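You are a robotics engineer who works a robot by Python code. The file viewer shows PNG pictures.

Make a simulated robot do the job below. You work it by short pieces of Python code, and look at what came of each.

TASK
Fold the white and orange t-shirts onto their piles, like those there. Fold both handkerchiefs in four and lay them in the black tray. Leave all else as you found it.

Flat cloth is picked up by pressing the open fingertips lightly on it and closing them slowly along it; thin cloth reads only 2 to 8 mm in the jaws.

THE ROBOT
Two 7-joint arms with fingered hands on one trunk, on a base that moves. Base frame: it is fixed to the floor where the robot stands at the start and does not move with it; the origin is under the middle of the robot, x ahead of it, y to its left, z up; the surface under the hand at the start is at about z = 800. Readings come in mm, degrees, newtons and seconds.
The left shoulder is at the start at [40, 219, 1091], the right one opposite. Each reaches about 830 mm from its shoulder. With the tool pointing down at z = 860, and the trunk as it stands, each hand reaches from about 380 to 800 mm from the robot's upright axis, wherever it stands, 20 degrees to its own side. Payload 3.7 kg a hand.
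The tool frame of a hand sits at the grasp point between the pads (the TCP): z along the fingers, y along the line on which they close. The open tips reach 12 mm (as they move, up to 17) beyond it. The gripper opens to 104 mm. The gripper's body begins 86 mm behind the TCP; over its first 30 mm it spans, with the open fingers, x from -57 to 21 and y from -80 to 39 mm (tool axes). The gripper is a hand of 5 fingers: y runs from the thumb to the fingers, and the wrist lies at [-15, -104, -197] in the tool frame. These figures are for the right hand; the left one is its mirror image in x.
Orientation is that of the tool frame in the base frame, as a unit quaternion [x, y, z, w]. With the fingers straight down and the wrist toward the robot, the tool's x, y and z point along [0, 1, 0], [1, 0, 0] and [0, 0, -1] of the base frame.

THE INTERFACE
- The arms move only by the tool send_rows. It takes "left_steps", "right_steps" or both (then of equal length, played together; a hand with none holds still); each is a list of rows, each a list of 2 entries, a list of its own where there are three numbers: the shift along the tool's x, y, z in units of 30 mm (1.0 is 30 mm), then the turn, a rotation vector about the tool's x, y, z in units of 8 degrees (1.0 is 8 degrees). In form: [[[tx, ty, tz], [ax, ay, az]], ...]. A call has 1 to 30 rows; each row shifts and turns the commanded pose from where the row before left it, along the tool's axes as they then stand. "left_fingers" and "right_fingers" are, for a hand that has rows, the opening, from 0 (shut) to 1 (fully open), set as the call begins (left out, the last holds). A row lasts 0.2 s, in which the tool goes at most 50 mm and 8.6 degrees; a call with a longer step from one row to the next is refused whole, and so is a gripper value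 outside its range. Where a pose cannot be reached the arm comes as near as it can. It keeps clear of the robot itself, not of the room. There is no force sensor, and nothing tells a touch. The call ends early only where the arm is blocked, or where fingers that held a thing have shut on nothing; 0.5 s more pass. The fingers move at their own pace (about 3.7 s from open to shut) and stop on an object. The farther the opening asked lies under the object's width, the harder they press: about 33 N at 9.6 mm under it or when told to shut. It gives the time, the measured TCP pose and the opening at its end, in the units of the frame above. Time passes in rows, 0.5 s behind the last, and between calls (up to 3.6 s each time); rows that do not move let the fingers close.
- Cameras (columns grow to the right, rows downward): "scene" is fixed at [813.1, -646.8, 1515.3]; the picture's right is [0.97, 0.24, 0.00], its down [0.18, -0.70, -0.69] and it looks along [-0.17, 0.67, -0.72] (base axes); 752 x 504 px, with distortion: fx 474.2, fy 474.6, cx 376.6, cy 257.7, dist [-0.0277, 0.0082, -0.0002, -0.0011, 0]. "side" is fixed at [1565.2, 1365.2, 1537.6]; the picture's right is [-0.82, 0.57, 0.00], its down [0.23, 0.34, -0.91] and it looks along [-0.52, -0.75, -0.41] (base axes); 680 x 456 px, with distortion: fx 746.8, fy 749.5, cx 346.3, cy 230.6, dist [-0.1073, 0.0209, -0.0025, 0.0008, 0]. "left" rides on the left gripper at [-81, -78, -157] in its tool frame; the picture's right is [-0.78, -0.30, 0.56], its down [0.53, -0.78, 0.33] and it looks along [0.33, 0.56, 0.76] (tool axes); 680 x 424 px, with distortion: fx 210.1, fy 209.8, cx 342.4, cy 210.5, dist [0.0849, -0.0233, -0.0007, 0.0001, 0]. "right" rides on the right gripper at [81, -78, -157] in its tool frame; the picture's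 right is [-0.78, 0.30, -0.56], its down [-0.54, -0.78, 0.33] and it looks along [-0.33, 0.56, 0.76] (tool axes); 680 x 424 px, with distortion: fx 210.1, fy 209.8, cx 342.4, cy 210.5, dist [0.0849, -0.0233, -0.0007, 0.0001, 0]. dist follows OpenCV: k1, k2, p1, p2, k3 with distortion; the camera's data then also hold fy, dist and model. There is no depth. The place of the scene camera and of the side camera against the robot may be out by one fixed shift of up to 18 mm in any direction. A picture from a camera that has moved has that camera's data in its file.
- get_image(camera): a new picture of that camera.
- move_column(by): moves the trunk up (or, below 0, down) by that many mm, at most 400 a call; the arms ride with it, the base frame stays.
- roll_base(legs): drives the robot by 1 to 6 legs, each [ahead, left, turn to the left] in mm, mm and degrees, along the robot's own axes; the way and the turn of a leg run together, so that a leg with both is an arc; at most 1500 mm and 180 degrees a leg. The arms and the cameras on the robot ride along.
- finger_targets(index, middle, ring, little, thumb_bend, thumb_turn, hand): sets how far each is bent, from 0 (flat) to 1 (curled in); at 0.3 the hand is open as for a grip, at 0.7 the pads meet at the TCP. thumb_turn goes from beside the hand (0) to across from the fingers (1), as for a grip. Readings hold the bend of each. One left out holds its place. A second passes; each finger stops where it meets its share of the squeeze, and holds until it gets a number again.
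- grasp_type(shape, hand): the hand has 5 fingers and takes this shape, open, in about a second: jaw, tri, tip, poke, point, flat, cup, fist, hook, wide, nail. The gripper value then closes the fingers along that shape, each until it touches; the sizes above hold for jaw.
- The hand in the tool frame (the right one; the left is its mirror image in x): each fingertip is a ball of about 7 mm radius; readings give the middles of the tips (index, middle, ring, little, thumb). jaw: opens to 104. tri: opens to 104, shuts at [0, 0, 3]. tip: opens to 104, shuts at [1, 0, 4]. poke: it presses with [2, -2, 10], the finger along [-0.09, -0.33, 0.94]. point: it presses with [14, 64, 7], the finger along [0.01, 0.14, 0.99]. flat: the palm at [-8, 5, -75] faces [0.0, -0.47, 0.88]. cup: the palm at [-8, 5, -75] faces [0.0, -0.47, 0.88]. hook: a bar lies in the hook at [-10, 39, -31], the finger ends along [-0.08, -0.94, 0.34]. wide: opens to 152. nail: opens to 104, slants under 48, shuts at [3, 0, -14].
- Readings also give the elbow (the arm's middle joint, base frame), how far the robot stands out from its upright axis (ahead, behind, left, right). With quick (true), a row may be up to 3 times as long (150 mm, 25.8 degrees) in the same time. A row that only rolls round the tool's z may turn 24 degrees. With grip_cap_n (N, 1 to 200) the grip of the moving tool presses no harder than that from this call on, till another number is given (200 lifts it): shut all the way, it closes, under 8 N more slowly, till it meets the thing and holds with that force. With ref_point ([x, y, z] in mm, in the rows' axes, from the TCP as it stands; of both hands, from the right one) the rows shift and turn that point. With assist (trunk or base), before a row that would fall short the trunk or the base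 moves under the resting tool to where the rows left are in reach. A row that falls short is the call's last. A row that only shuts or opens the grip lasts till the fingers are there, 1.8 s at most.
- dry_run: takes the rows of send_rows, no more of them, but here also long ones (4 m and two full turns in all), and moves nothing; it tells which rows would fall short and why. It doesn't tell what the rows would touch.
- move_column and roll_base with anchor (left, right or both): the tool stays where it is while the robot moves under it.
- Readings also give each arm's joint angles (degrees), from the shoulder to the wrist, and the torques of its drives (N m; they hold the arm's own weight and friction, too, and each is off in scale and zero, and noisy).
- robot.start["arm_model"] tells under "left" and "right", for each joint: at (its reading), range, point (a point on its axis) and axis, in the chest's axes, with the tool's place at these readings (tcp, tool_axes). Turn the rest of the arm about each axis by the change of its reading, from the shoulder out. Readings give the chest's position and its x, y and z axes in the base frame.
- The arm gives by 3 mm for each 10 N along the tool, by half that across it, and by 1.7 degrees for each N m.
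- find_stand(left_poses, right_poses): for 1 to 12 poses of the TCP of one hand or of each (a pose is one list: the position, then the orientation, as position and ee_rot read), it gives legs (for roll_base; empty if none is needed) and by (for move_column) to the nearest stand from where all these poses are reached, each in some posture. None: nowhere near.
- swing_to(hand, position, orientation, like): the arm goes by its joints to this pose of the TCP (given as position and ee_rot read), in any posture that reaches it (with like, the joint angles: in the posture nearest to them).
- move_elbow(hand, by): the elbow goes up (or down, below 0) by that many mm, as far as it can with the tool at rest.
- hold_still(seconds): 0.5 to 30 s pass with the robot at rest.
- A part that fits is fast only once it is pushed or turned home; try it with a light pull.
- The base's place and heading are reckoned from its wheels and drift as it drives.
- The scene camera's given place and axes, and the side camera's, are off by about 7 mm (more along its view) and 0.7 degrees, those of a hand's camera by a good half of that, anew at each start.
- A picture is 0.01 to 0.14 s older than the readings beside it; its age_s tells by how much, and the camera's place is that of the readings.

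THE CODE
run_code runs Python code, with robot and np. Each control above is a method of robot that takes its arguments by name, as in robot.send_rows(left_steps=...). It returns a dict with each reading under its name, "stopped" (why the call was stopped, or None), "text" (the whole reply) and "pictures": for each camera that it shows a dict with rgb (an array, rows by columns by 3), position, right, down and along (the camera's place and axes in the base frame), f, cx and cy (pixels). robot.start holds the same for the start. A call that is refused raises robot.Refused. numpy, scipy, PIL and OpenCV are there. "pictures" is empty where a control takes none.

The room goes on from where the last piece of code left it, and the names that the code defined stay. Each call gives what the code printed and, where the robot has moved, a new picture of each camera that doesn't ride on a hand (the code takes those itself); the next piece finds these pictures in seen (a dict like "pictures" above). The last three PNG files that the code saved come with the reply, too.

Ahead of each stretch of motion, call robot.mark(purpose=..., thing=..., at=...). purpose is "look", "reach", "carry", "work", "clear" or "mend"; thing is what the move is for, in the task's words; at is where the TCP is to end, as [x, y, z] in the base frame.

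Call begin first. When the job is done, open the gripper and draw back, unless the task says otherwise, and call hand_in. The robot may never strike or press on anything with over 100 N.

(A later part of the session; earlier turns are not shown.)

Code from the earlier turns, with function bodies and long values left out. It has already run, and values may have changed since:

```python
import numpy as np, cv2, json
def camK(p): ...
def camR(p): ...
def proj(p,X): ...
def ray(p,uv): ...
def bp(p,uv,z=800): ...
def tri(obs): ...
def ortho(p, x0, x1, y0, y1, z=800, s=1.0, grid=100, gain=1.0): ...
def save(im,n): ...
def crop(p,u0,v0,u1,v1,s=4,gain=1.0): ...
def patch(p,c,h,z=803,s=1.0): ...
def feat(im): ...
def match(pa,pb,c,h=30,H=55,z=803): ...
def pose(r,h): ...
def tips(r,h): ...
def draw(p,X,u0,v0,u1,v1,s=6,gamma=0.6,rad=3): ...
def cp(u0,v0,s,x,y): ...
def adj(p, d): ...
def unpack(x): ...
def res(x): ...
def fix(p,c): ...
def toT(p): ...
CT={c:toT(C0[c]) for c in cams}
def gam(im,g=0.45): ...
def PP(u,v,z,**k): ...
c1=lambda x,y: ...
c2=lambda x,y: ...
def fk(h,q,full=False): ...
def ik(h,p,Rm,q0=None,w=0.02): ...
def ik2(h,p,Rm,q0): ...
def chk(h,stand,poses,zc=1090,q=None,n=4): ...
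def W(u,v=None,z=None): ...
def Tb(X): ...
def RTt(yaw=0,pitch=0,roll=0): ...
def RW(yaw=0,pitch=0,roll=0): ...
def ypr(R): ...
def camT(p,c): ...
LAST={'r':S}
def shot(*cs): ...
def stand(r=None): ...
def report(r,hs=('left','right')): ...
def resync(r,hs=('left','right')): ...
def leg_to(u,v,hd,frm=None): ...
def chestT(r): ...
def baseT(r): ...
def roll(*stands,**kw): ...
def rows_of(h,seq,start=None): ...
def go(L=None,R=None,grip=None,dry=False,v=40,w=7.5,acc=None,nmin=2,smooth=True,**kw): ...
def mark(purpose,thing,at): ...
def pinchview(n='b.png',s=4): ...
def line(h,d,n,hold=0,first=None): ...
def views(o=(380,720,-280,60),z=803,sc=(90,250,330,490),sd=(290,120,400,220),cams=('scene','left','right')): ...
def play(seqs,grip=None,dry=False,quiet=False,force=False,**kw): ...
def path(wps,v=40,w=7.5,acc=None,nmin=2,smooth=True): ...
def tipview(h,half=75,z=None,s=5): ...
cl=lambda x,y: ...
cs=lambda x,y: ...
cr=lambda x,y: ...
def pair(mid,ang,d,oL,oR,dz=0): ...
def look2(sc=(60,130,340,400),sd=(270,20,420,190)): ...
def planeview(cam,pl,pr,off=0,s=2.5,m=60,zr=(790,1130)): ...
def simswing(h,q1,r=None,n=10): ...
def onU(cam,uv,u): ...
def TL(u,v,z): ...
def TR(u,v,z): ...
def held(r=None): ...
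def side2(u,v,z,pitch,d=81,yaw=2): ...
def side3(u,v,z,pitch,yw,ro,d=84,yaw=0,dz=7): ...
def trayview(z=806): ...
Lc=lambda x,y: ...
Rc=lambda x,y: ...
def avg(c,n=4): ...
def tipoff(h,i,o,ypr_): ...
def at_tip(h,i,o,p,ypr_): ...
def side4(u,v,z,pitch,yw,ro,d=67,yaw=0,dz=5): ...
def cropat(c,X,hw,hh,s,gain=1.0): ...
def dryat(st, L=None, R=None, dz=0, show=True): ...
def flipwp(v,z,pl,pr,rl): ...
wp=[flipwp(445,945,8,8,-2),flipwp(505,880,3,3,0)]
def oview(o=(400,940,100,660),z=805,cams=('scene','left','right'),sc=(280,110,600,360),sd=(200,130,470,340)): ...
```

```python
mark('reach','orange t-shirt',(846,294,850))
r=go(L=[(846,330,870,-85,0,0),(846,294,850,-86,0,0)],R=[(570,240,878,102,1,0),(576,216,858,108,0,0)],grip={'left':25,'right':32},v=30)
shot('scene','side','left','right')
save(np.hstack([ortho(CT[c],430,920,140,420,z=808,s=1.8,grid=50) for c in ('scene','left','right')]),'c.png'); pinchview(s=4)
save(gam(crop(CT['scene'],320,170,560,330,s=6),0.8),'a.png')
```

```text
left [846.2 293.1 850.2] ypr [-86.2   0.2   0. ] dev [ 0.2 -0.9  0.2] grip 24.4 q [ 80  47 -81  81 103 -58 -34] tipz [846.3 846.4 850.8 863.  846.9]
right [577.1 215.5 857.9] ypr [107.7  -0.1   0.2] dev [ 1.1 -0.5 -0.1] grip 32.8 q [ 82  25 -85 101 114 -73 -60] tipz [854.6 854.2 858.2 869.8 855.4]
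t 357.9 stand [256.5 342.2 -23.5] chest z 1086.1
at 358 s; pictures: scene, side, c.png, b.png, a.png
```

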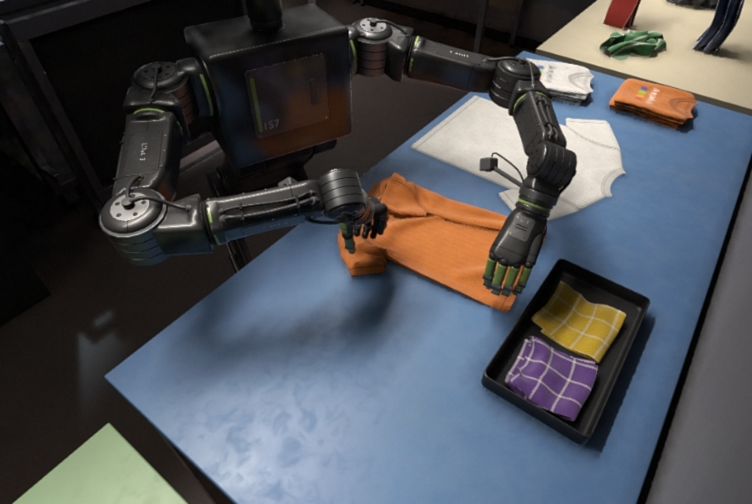

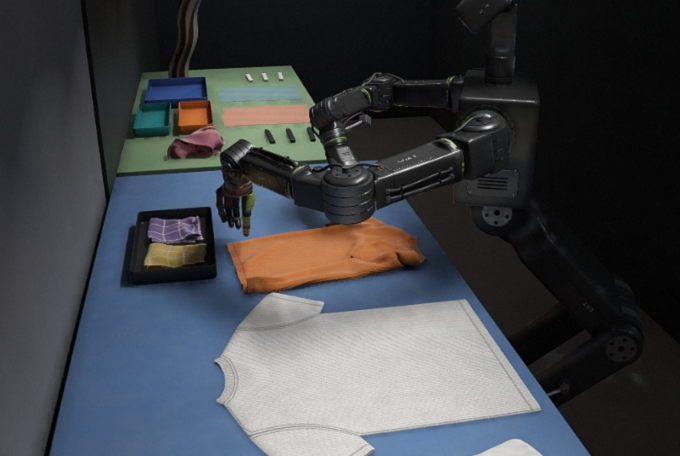

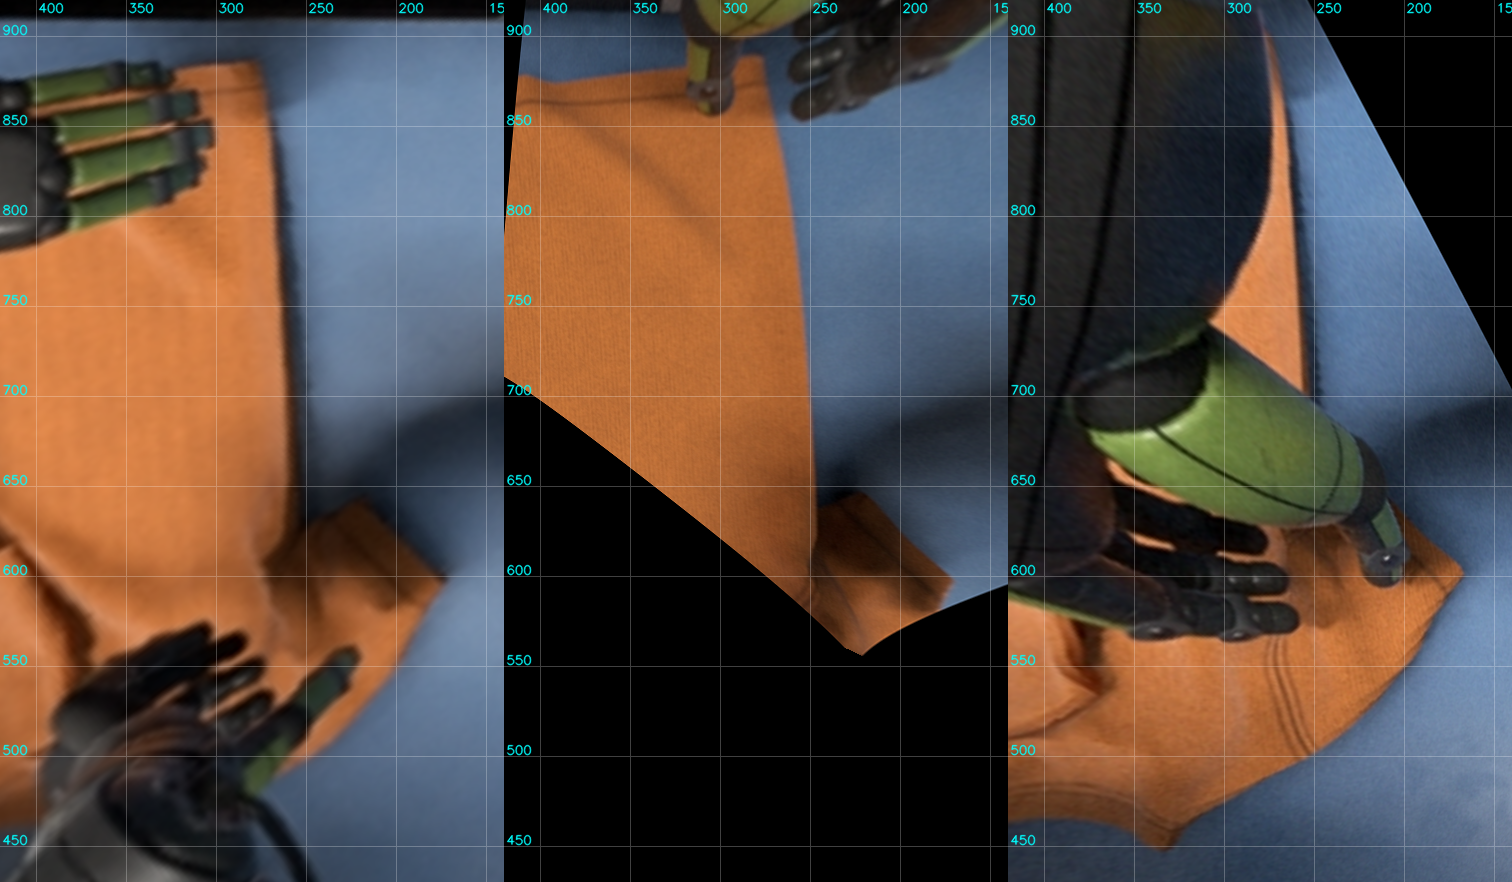

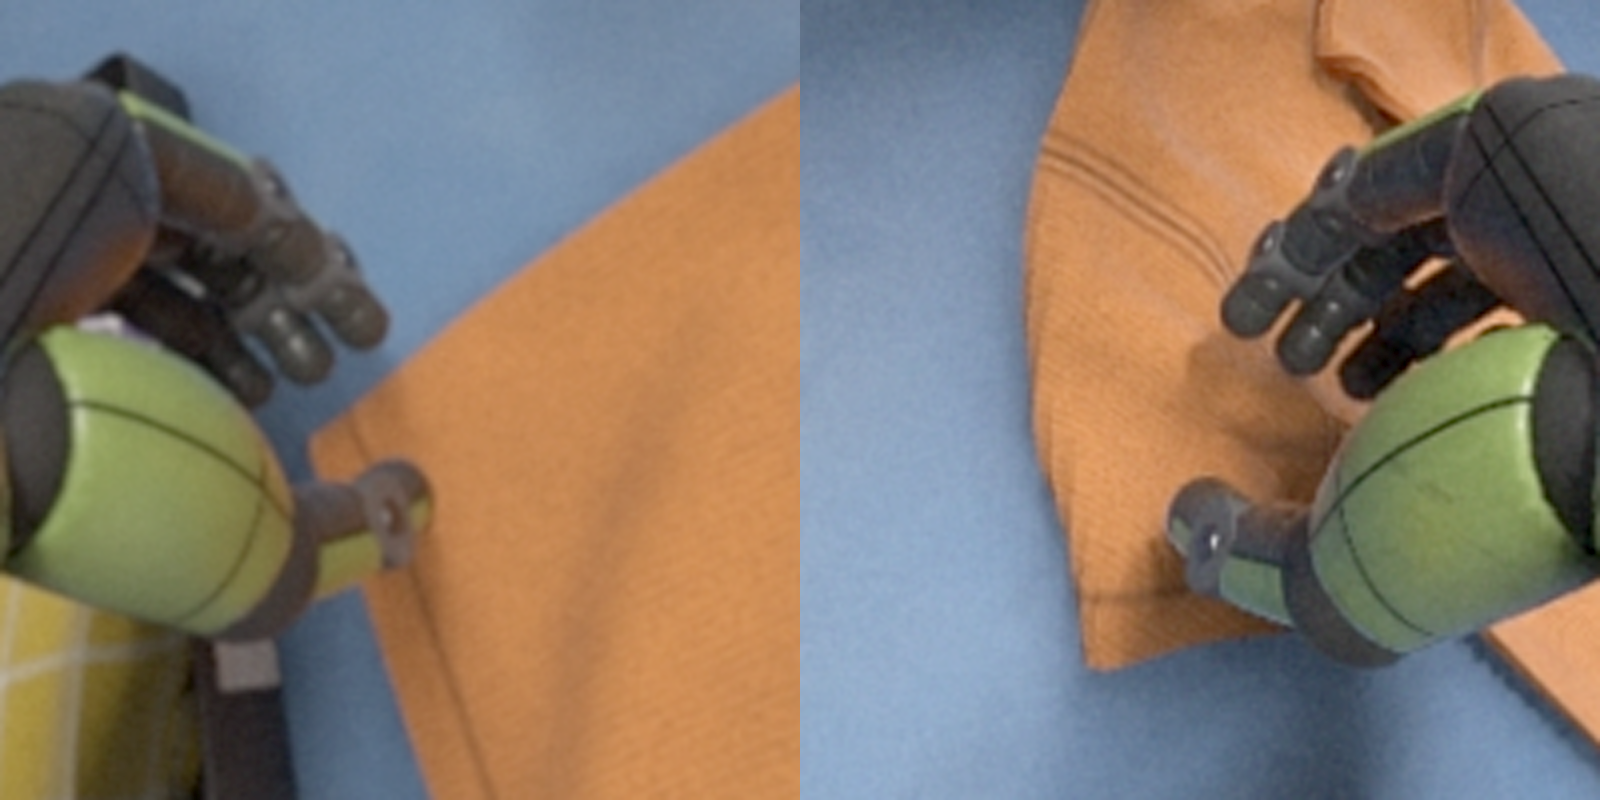

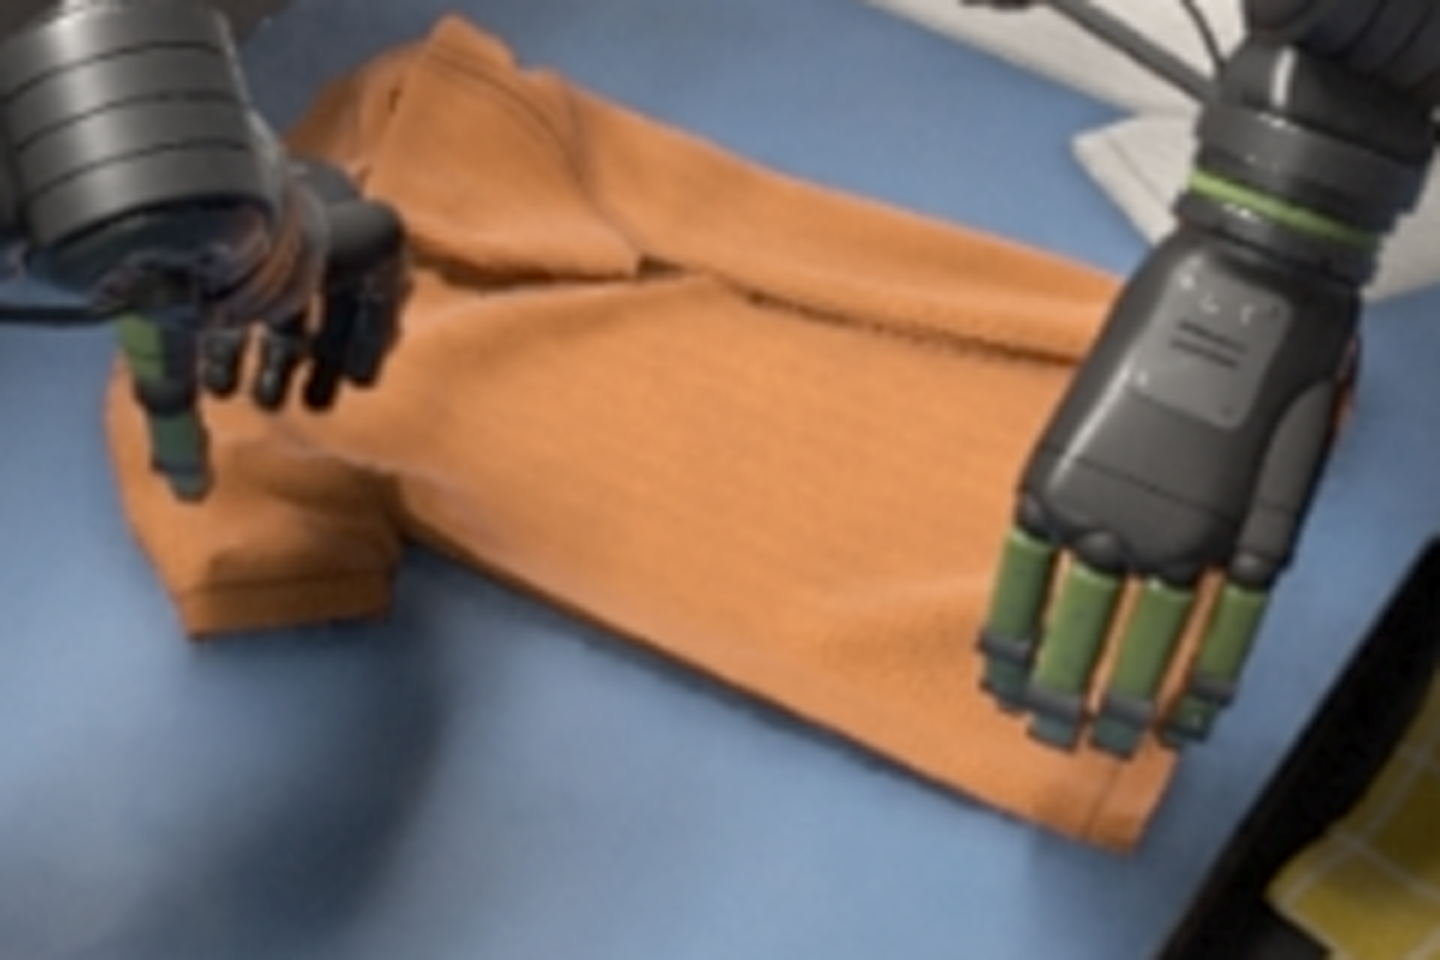

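```python
mark('reach','orange t-shirt',(846,296,807))
r=go(L=[(846,296,822,-86,0,0),(846,296,807.5)],R=[(578,215,826,108,0,0),(578,215,811)],v=12)
dl=Tb(pose(r,'left')[0])[2]-807.5; dr=Tb(pose(r,'right')[0])[2]-811
if 2.8<dl<7 and 2.8<dr<8:
    r=play({'left':line('left',(0,5,0),5,hold=3),'right':line('right',(0,0,0),5,hold=3)},grip=0); held()
shot('left','right'); pinchview(s=4)
```

```text
left [846.5 294.4 811.7] ypr [-86.2   0.3   0.1] dev [ 0.5 -1.6  4.2] grip 24.4 q [ 75  46 -81  80 102 -55 -37] tipz [807.8 807.9 812.3 824.6 808.4]
right [578.4 215.  815.3] ypr [107.7  -0.    0. ] dev [ 0.4 -0.   4.3] grip 33.6 q [ 77  25 -87  99 110 -70 -63] tipz [812.  811.9 814.8 827.4 812.7]
t 359.6 stand [256.5 342.2 -23.5] chest z 1086.2
left [847.  299.3 812. ] ypr [-86.    0.5   0.1] dev [ 1.  -1.7  4.5] grip 0.0 q [ 75  47 -81  80 102 -55 -38] tipz [806.6 807.7 812.2 824.6 807.3]
right [579.1 215.4 815.6] ypr [107.8   0.   -0.3] dev [1.1 0.4 4.6] grip 0.0 q [ 77  25 -87 100 110 -70 -63] tipz [811.6 811.6 815.2 828.5 811.3]
t 361.7 stand [256.5 342.2 -23.5] chest z 1086.1
left [[-6.9, 5.7, 5.4], [10.6, 2.0, 4.3], [-1.1, -7.4, 4.6]]
right [[6.3, 2.0, 4.0], [-10.3, 0.9, 4.1], [-0.2, -9.1, 4.3]]
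at 362 s; pictures: scene, side, b.png
```

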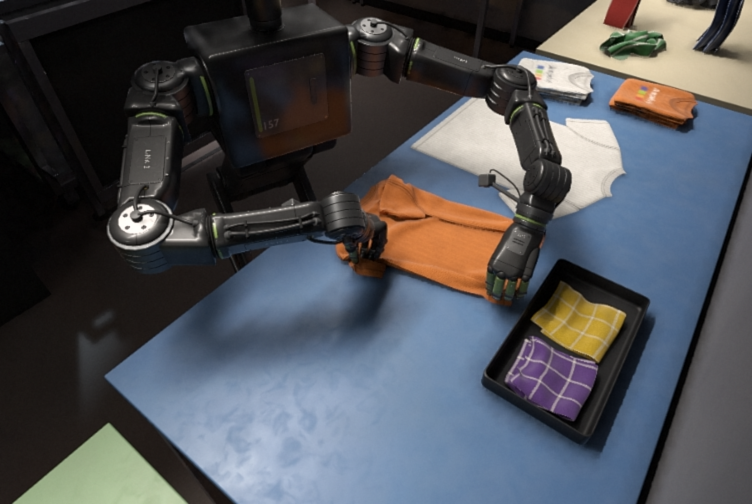

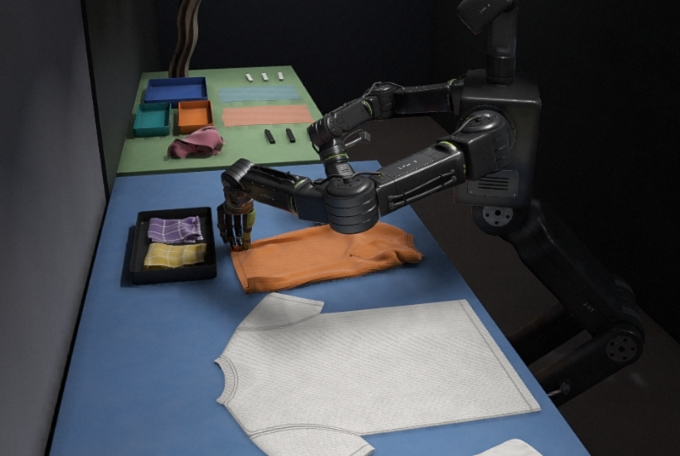

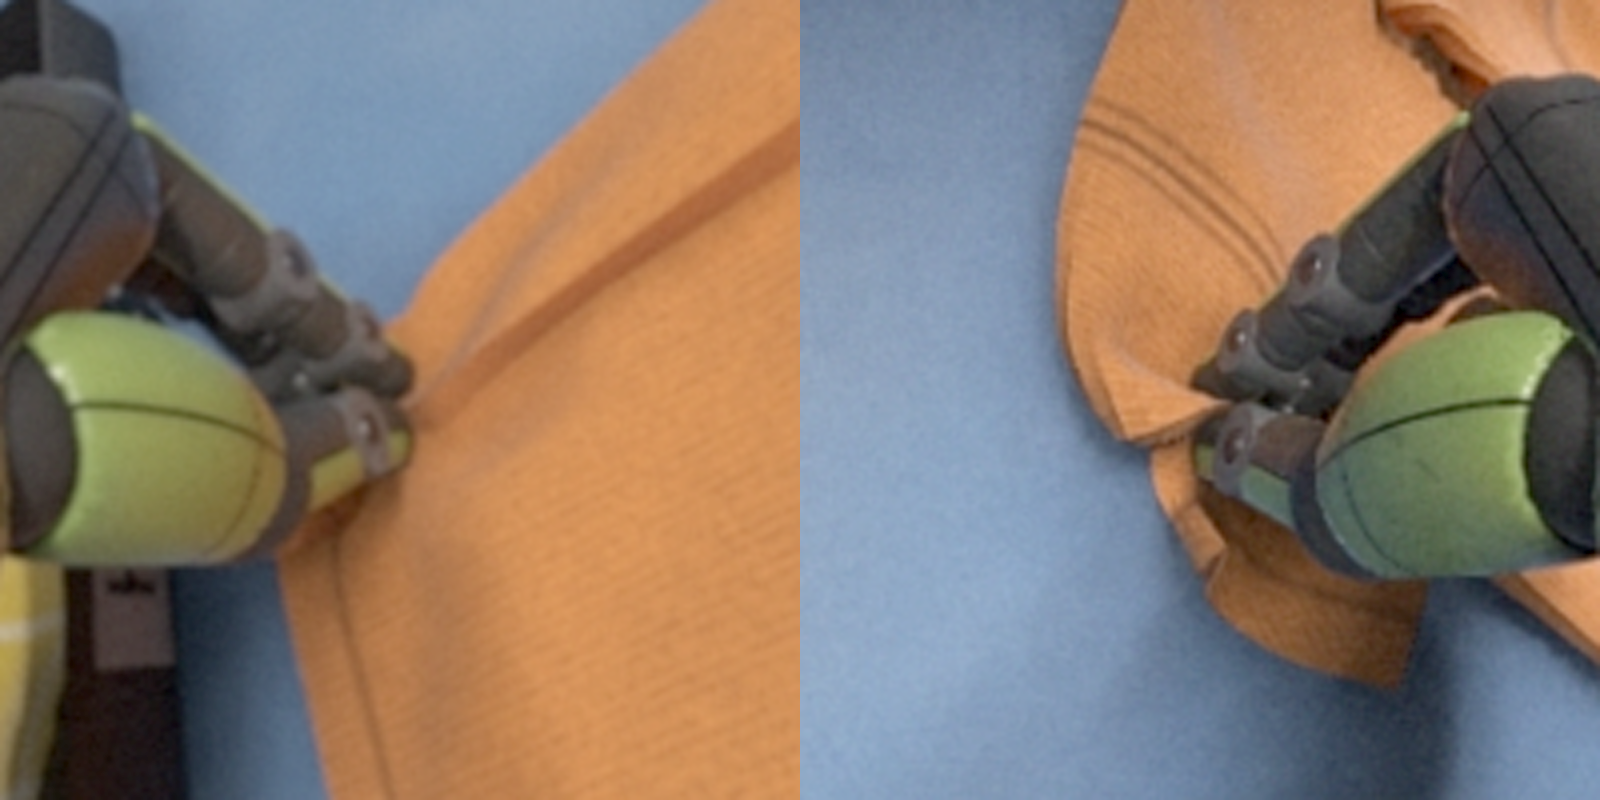

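```python
mark('work','orange t-shirt',(843,368,848))
r=go(L=[(846,309,838,-86,0,0),(845,338,860,-85,0,0),(843,368,848,-84,0,0)],
     R=[(577,232,866,104,0,0),(571,305,904,95,0,0),(565,368,872,86,0,0)],v=18)
held(); oview(o=(420,920,200,560),z=812,cams=('scene','left','right'))
```

```text
left [843.1 367.2 848.3] ypr [-84.2  -0.    0.1] dev [ 0.1 -0.8  0.3] grip 0.0 q [ 77  58 -79  87 105 -59 -38] tipz [842.9 844.  848.6 860.9 843.9]
right [565.6 367.8 872.2] ypr [86.   0.2  0.1] dev [ 0.6 -0.2  0.2] grip 0.0 q [ 88   7 -92 108  95 -52 -11] tipz [868.  868.1 871.6 884.8 869.2]
t 365.2 stand [256.5 342.2 -23.5] chest z 1085.8
left [[-6.9, 5.7, 5.4], [10.6, 2.0, 4.3], [-0.5, -5.8, 4.4]]
right [[5.0, 2.8, 4.2], [-10.3, 0.9, 4.1], [-0.4, -7.7, 3.0]]
at 365 s; pictures: scene, side, a.png, c.png, b.png
```

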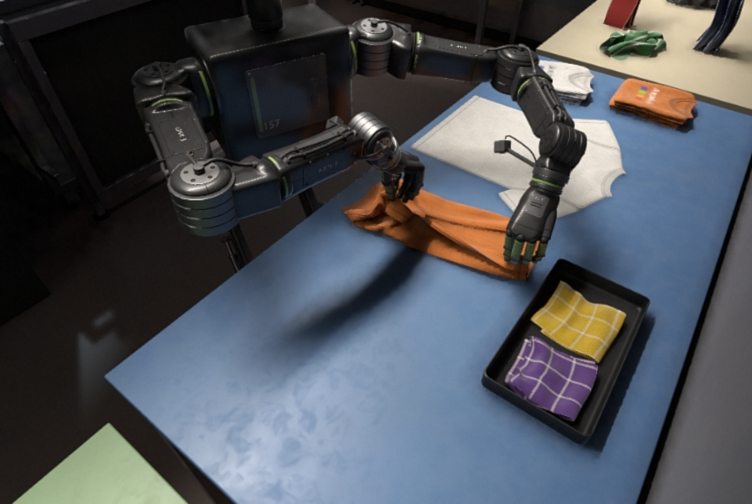

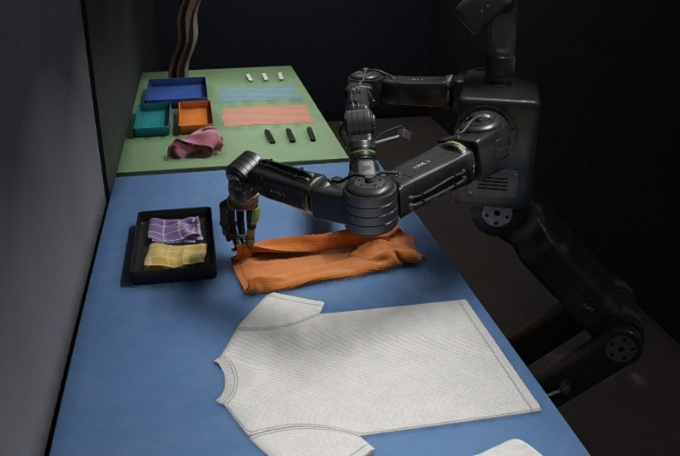

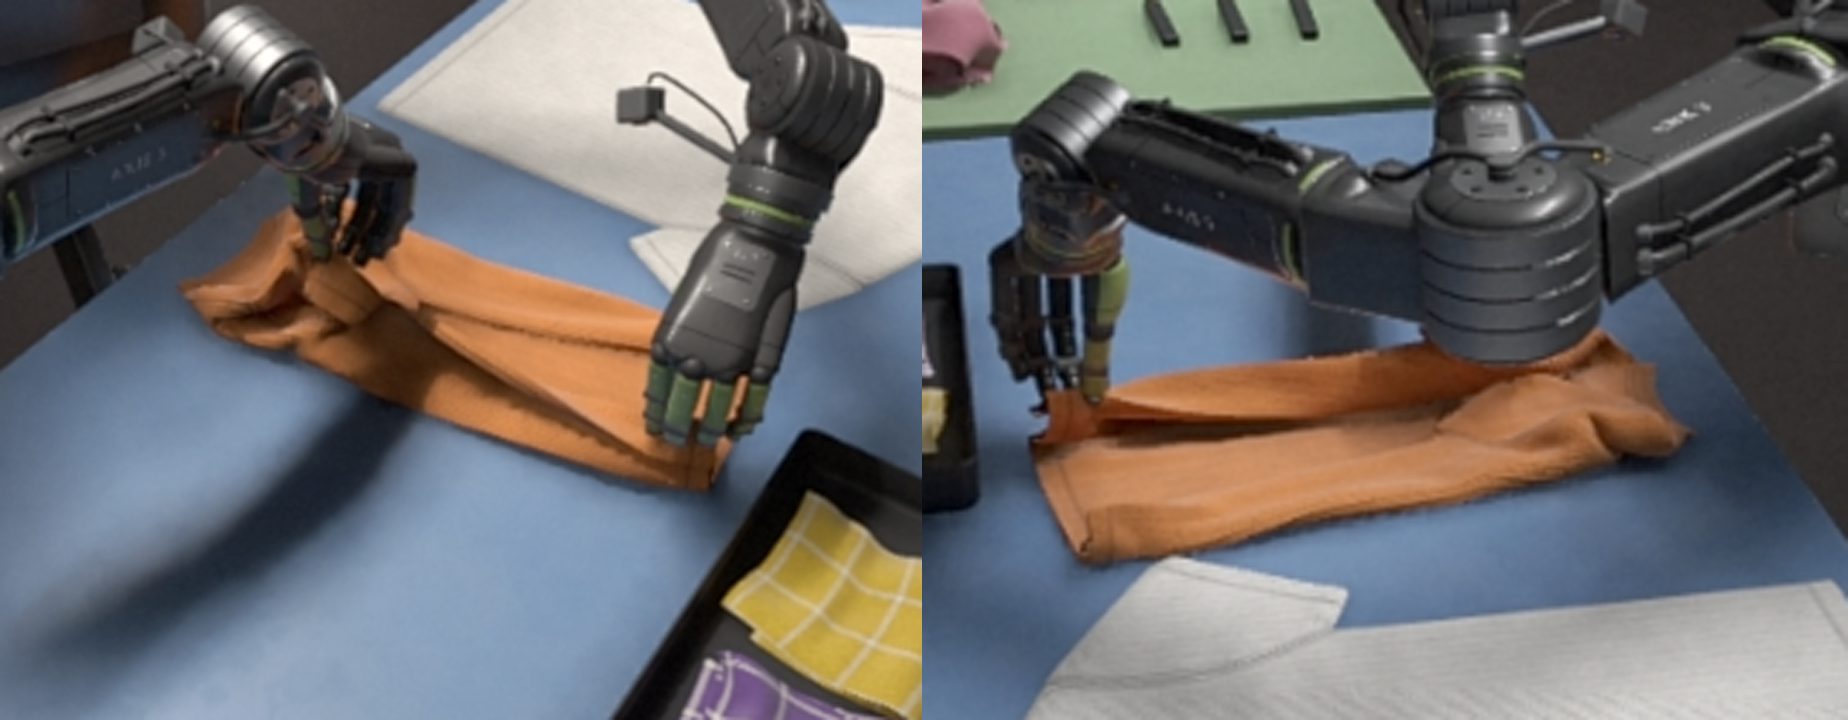

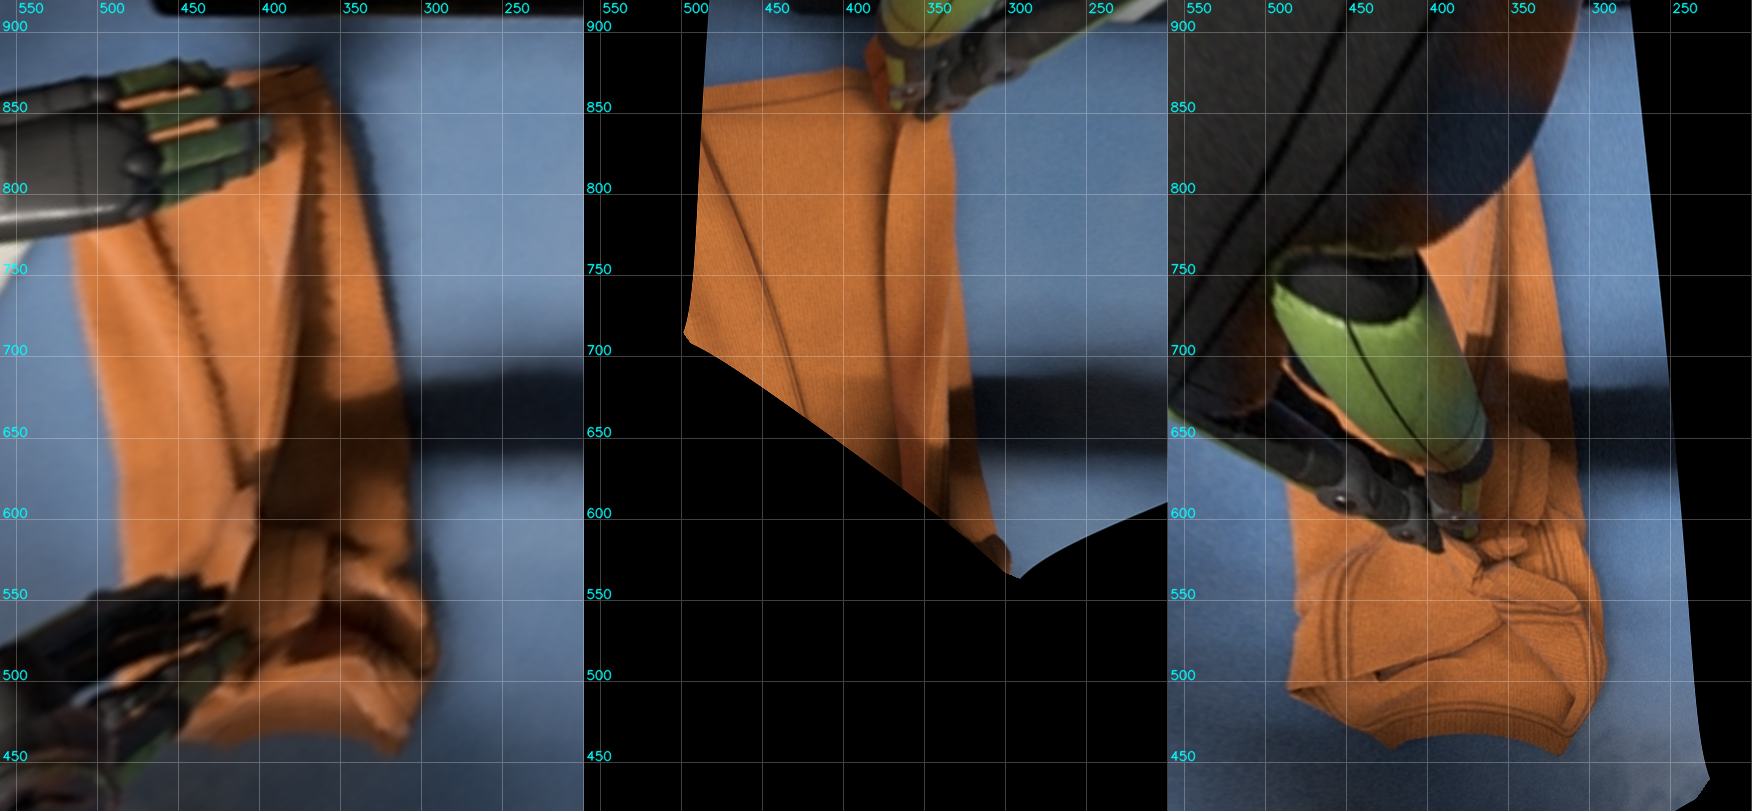

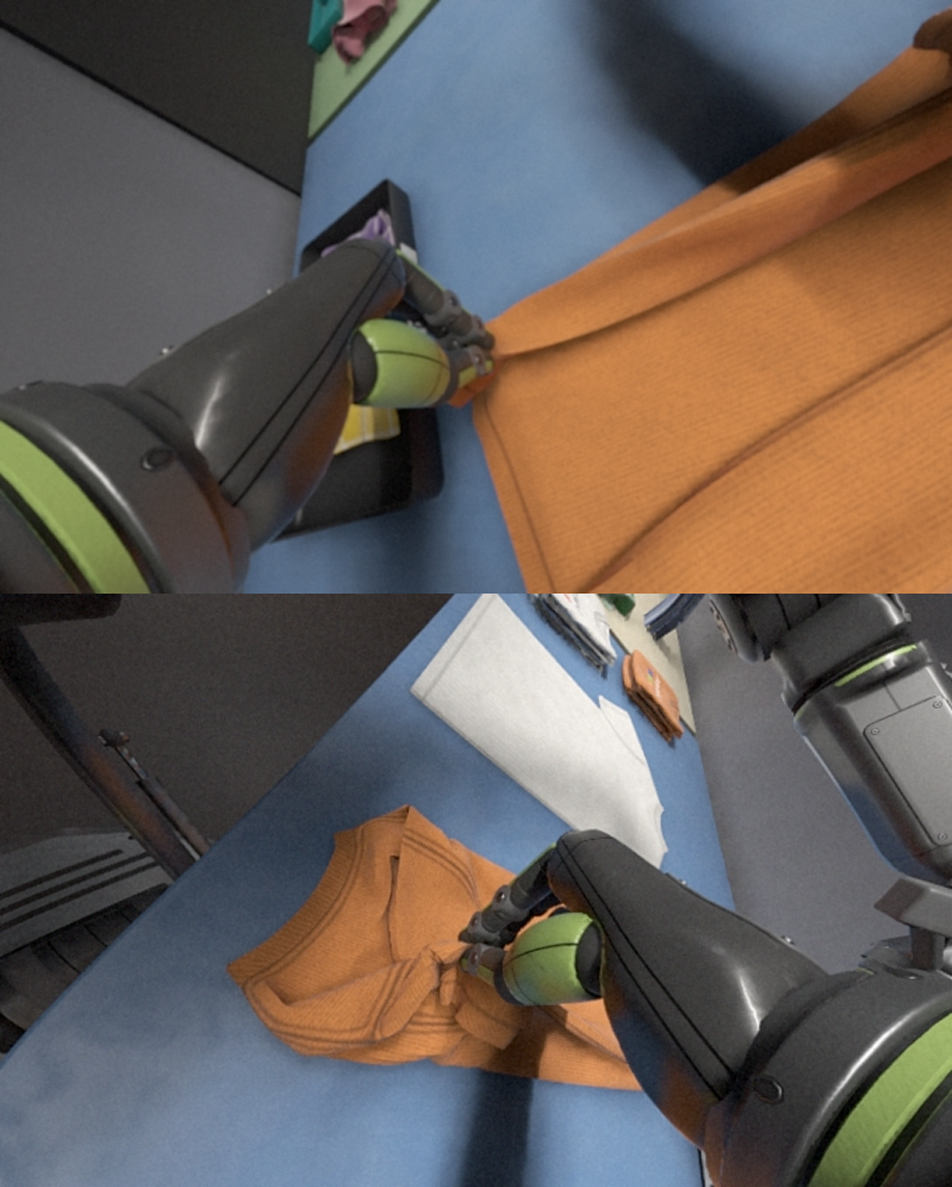

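```python
mark('work','orange t-shirt',(842,378,822))
r=go(L=[(842,376,834,-83,0,0),(842,378,821)],R=[(563,380,850,84,0,0),(562,383,829)],v=14)
mark('clear','orange t-shirt',(838,415,880))
r=play({'left':line('left',(-2,13,1),5),'right':line('right',(-1,15,1),5)},grip=30,quiet=True)
r=go(L=[(839,402,842,-83,0,0),(830,415,885,-78,0,0)],R=[(560,408,850,84,0,0),(556,410,895,76,0,0)],v=24)
oview(o=(420,920,200,560),z=812,cams=('scene','left','right'))
```

```text
left [842.2 377.1 821.6] ypr [-83.4  -0.    0. ] dev [ 0.2 -0.9  0.6] grip 0.0 q [ 74  59 -79  87 104 -56 -40] tipz [816.2 817.3 821.8 834.1 817.2]
right [562.9 382.9 829.3] ypr [84.   0.1  0. ] dev [ 0.9 -0.1  0.3] grip 0.0 q [ 86   4 -97 107  87 -47  -6] tipz [825.1 825.2 828.7 841.9 826.3]
t 367.0 stand [256.5 342.2 -23.5] chest z 1085.4
STOPPED stopped in row 2 (right hand): the held thing left the tool; the commanded pose is now the measured one
left [839.2 398.4 837. ] ypr [-82.9   0.1   0. ] dev [  9.2 -16.6 -48. ] grip 31.0 q [ 74  63 -78  89 106 -58 -40] tipz [833.1 832.3 837.  848.8 833.7]
right [561.  406.  844.6] ypr [84.   0.1  0. ] dev [  5.   -4.  -50.4] grip 27.8 q [ 87   1 -95 106  87 -49  -3] tipz [840.9 840.8 842.9 856.4 841.3]
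t 369.3 stand [256.5 342.2 -23.5] chest z 1085.2
clock: 369.3
left_position: [927.9, 45.3, 837.0]
left_ee_rot: [0.991, -0.135, 0.0, 0.001]
left_grip_width: 31.0
left_shape: jaw
left_bend: [0.58, 0.59, 0.58, 0.58, 0.58, 1.0]
left_fingertips: [[-6.2, 22.7, 3.9], [11.2, 22.6, 4.7], [26.7, 23.4, 0.1], [42.6, 25.5, -11.7], [0.3, -24.0, 3.3]]
left_joint angles: [74.5, 62.7, -77.7, 89.4, 105.6, -58.3, -40.0]
left_joint torques: [19.99, 2.65, 5.11, 1.52, 0.56, 0.54, -0.18]
left_elbow: [859.9, 414.1, 1046.1]
right_position: [673.9, 159.2, 844.6]
right_
Traceback (most recent call last):
  File "code164", line 5, in <module>
    r=go(L=[(839,402,842,-83,0,0),(830,415,885,-78,0,0)],R=[(560,408,850,84,0,0),(556,410,895,76,0,0)],v=24)
  File "code12", line 94, in go
    return play(path(wps,v,w,acc,nmin,smooth),grip,dry,**kw)
  File "code26", line 21, in play
    report(r,seqs.keys()); print(r['text'][:500]); resync(r,seqs.keys()); raise RuntimeError('stopped or fell short')
                                                                          ^^^^^^^^^^^^^^^^^^^^^^^^^^^^^^^^^^^^^^^^^^^
RuntimeError: stopped or fell short
at 369 s; pictures: scene, side
```

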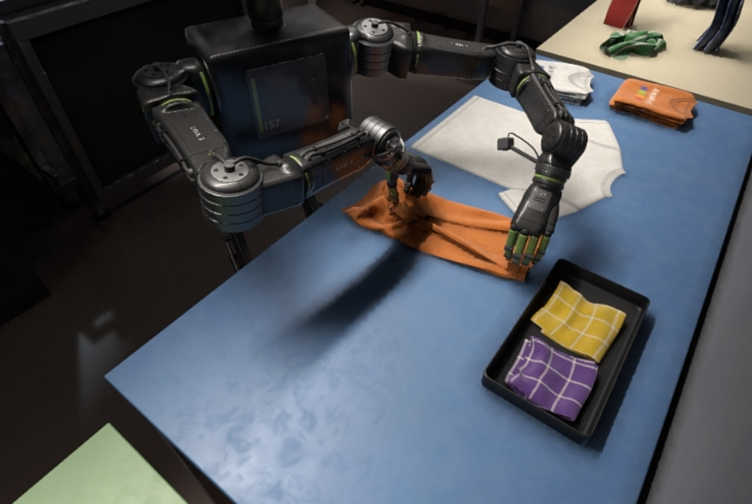

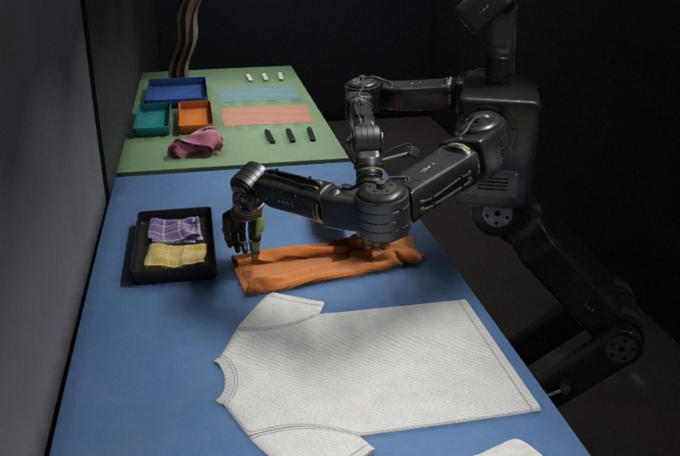

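```python
oview(o=(420,920,230,590),z=815,cams=('scene','side','right'),sc=(320,140,580,320),sd=(210,200,440,320))
```

```text
at 370 s; pictures: c.png, b.png
```

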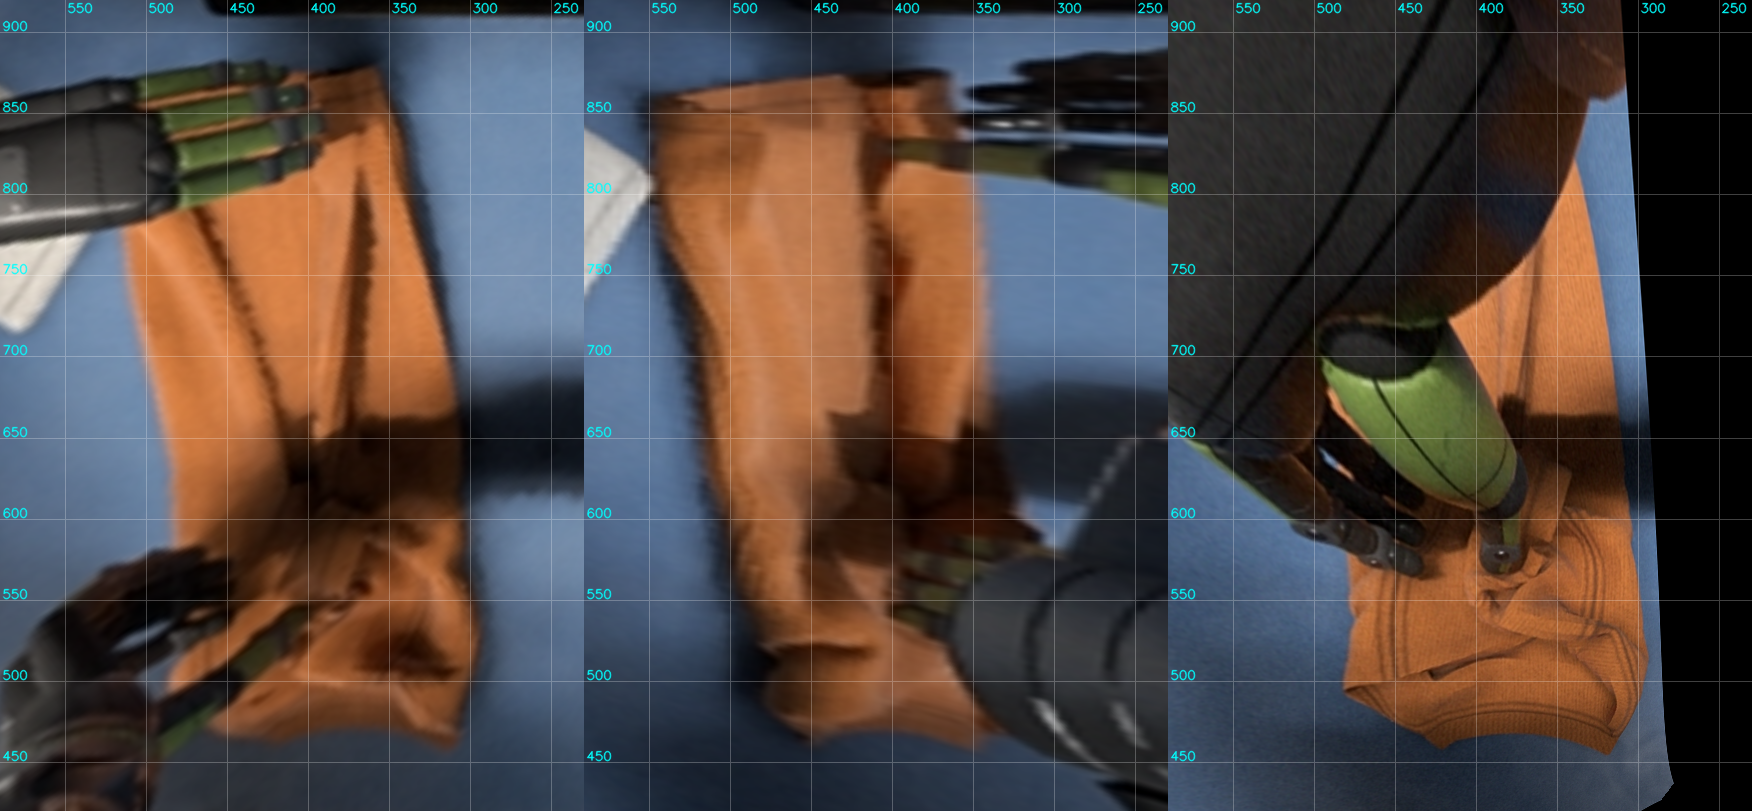

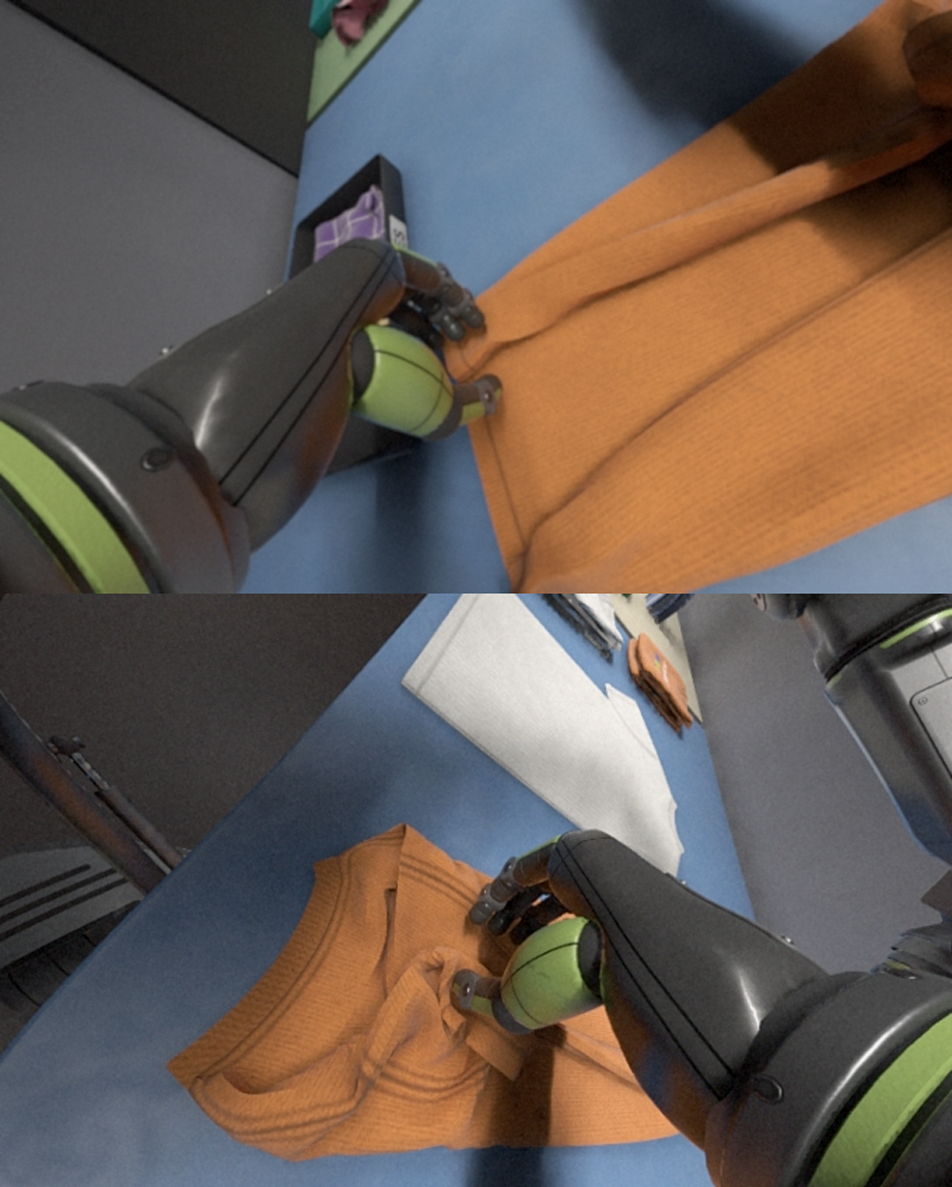

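```python
mark('work','orange t-shirt',(545,370,870))
r=go(L=[(836,405,862,-83,4,0),(800,440,880,-83,20,0)],R=[(560,404,868,85,4,0),(545,365,885,95,20,0)],v=26)
for h in ('right','left'):
    r=robot.grasp_type(shape='flat',hand=h); LAST['r']=r
resync(r); report(r)
for h in ('left','right'): print(h,r[h+'_fingertips'],tips(r,h).round(0).tolist())
look2(sc=(250,80,620,340),sd=(190,130,470,330))
```

```text
left [800.3 440.2 879.6] ypr [-82.9  19.9   0.2] dev [ 0.3  0.2 -0.4] grip 31.0 q [ 62  81 -69 100 133 -47 -63] tipz [883.6 882.9 887.5 899.4 868.3]
right [545.2 364.8 885.4] ypr [95.1 20.1 -0.1] dev [ 0.2 -0.2  0.4] grip 28.1 q [ 74  17 -83 111 107 -48 -37] tipz [889.3 889.1 891.3 904.4 874.3]
t 371.1 stand [256.5 342.2 -23.5] chest z 1085.3
left [800.5 439.8 879.6] ypr [-83.   19.8   0. ] dev [0. 0. 0.] grip 96.0 q [ 62  81 -69 100 133 -47 -63] tipz [932.7 930.2 929.  933.2 940.7]
right [545.1 364.9 885. ] ypr [95.1 19.9  0. ] dev [0. 0. 0.] grip 96.0 q [ 74  17 -83 111 107 -48 -37] tipz [941.8 938.9 941.5 944.  948.3]
t 372.9 stand [256.5 342.2 -23.5] chest z 1085.3
left [[-11.1, 95.5, -22.1], [11.0, 103.6, -16.6], [32.4, 93.6, -18.8], [53.7, 71.9, -31.1], [-46.7, 52.8, -46.0]] [[875.0, 22.0, 933.0], [894.0, 7.0, 930.0], [917.0, 11.0, 929.0], [944.0, 29.0, 933.0], [854.0, 78.0, 941.0]]
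right [[12.0, 95.9, -25.6], [-9.5, 106.3, -18.8], [-32.7, 98.7, -24.3], [-55.1, 75.5, -35.4], [40.6, 55.9, -47.0]] [[657.0, 209.0, 942.0], [681.0, 214.0, 939.0], [700.0, 198.0, 941.0], [714.0, 167.0, 944.0], [616.0, 174.0, 948.0]]
at 373 s; pictures: scene, side, b.png
```

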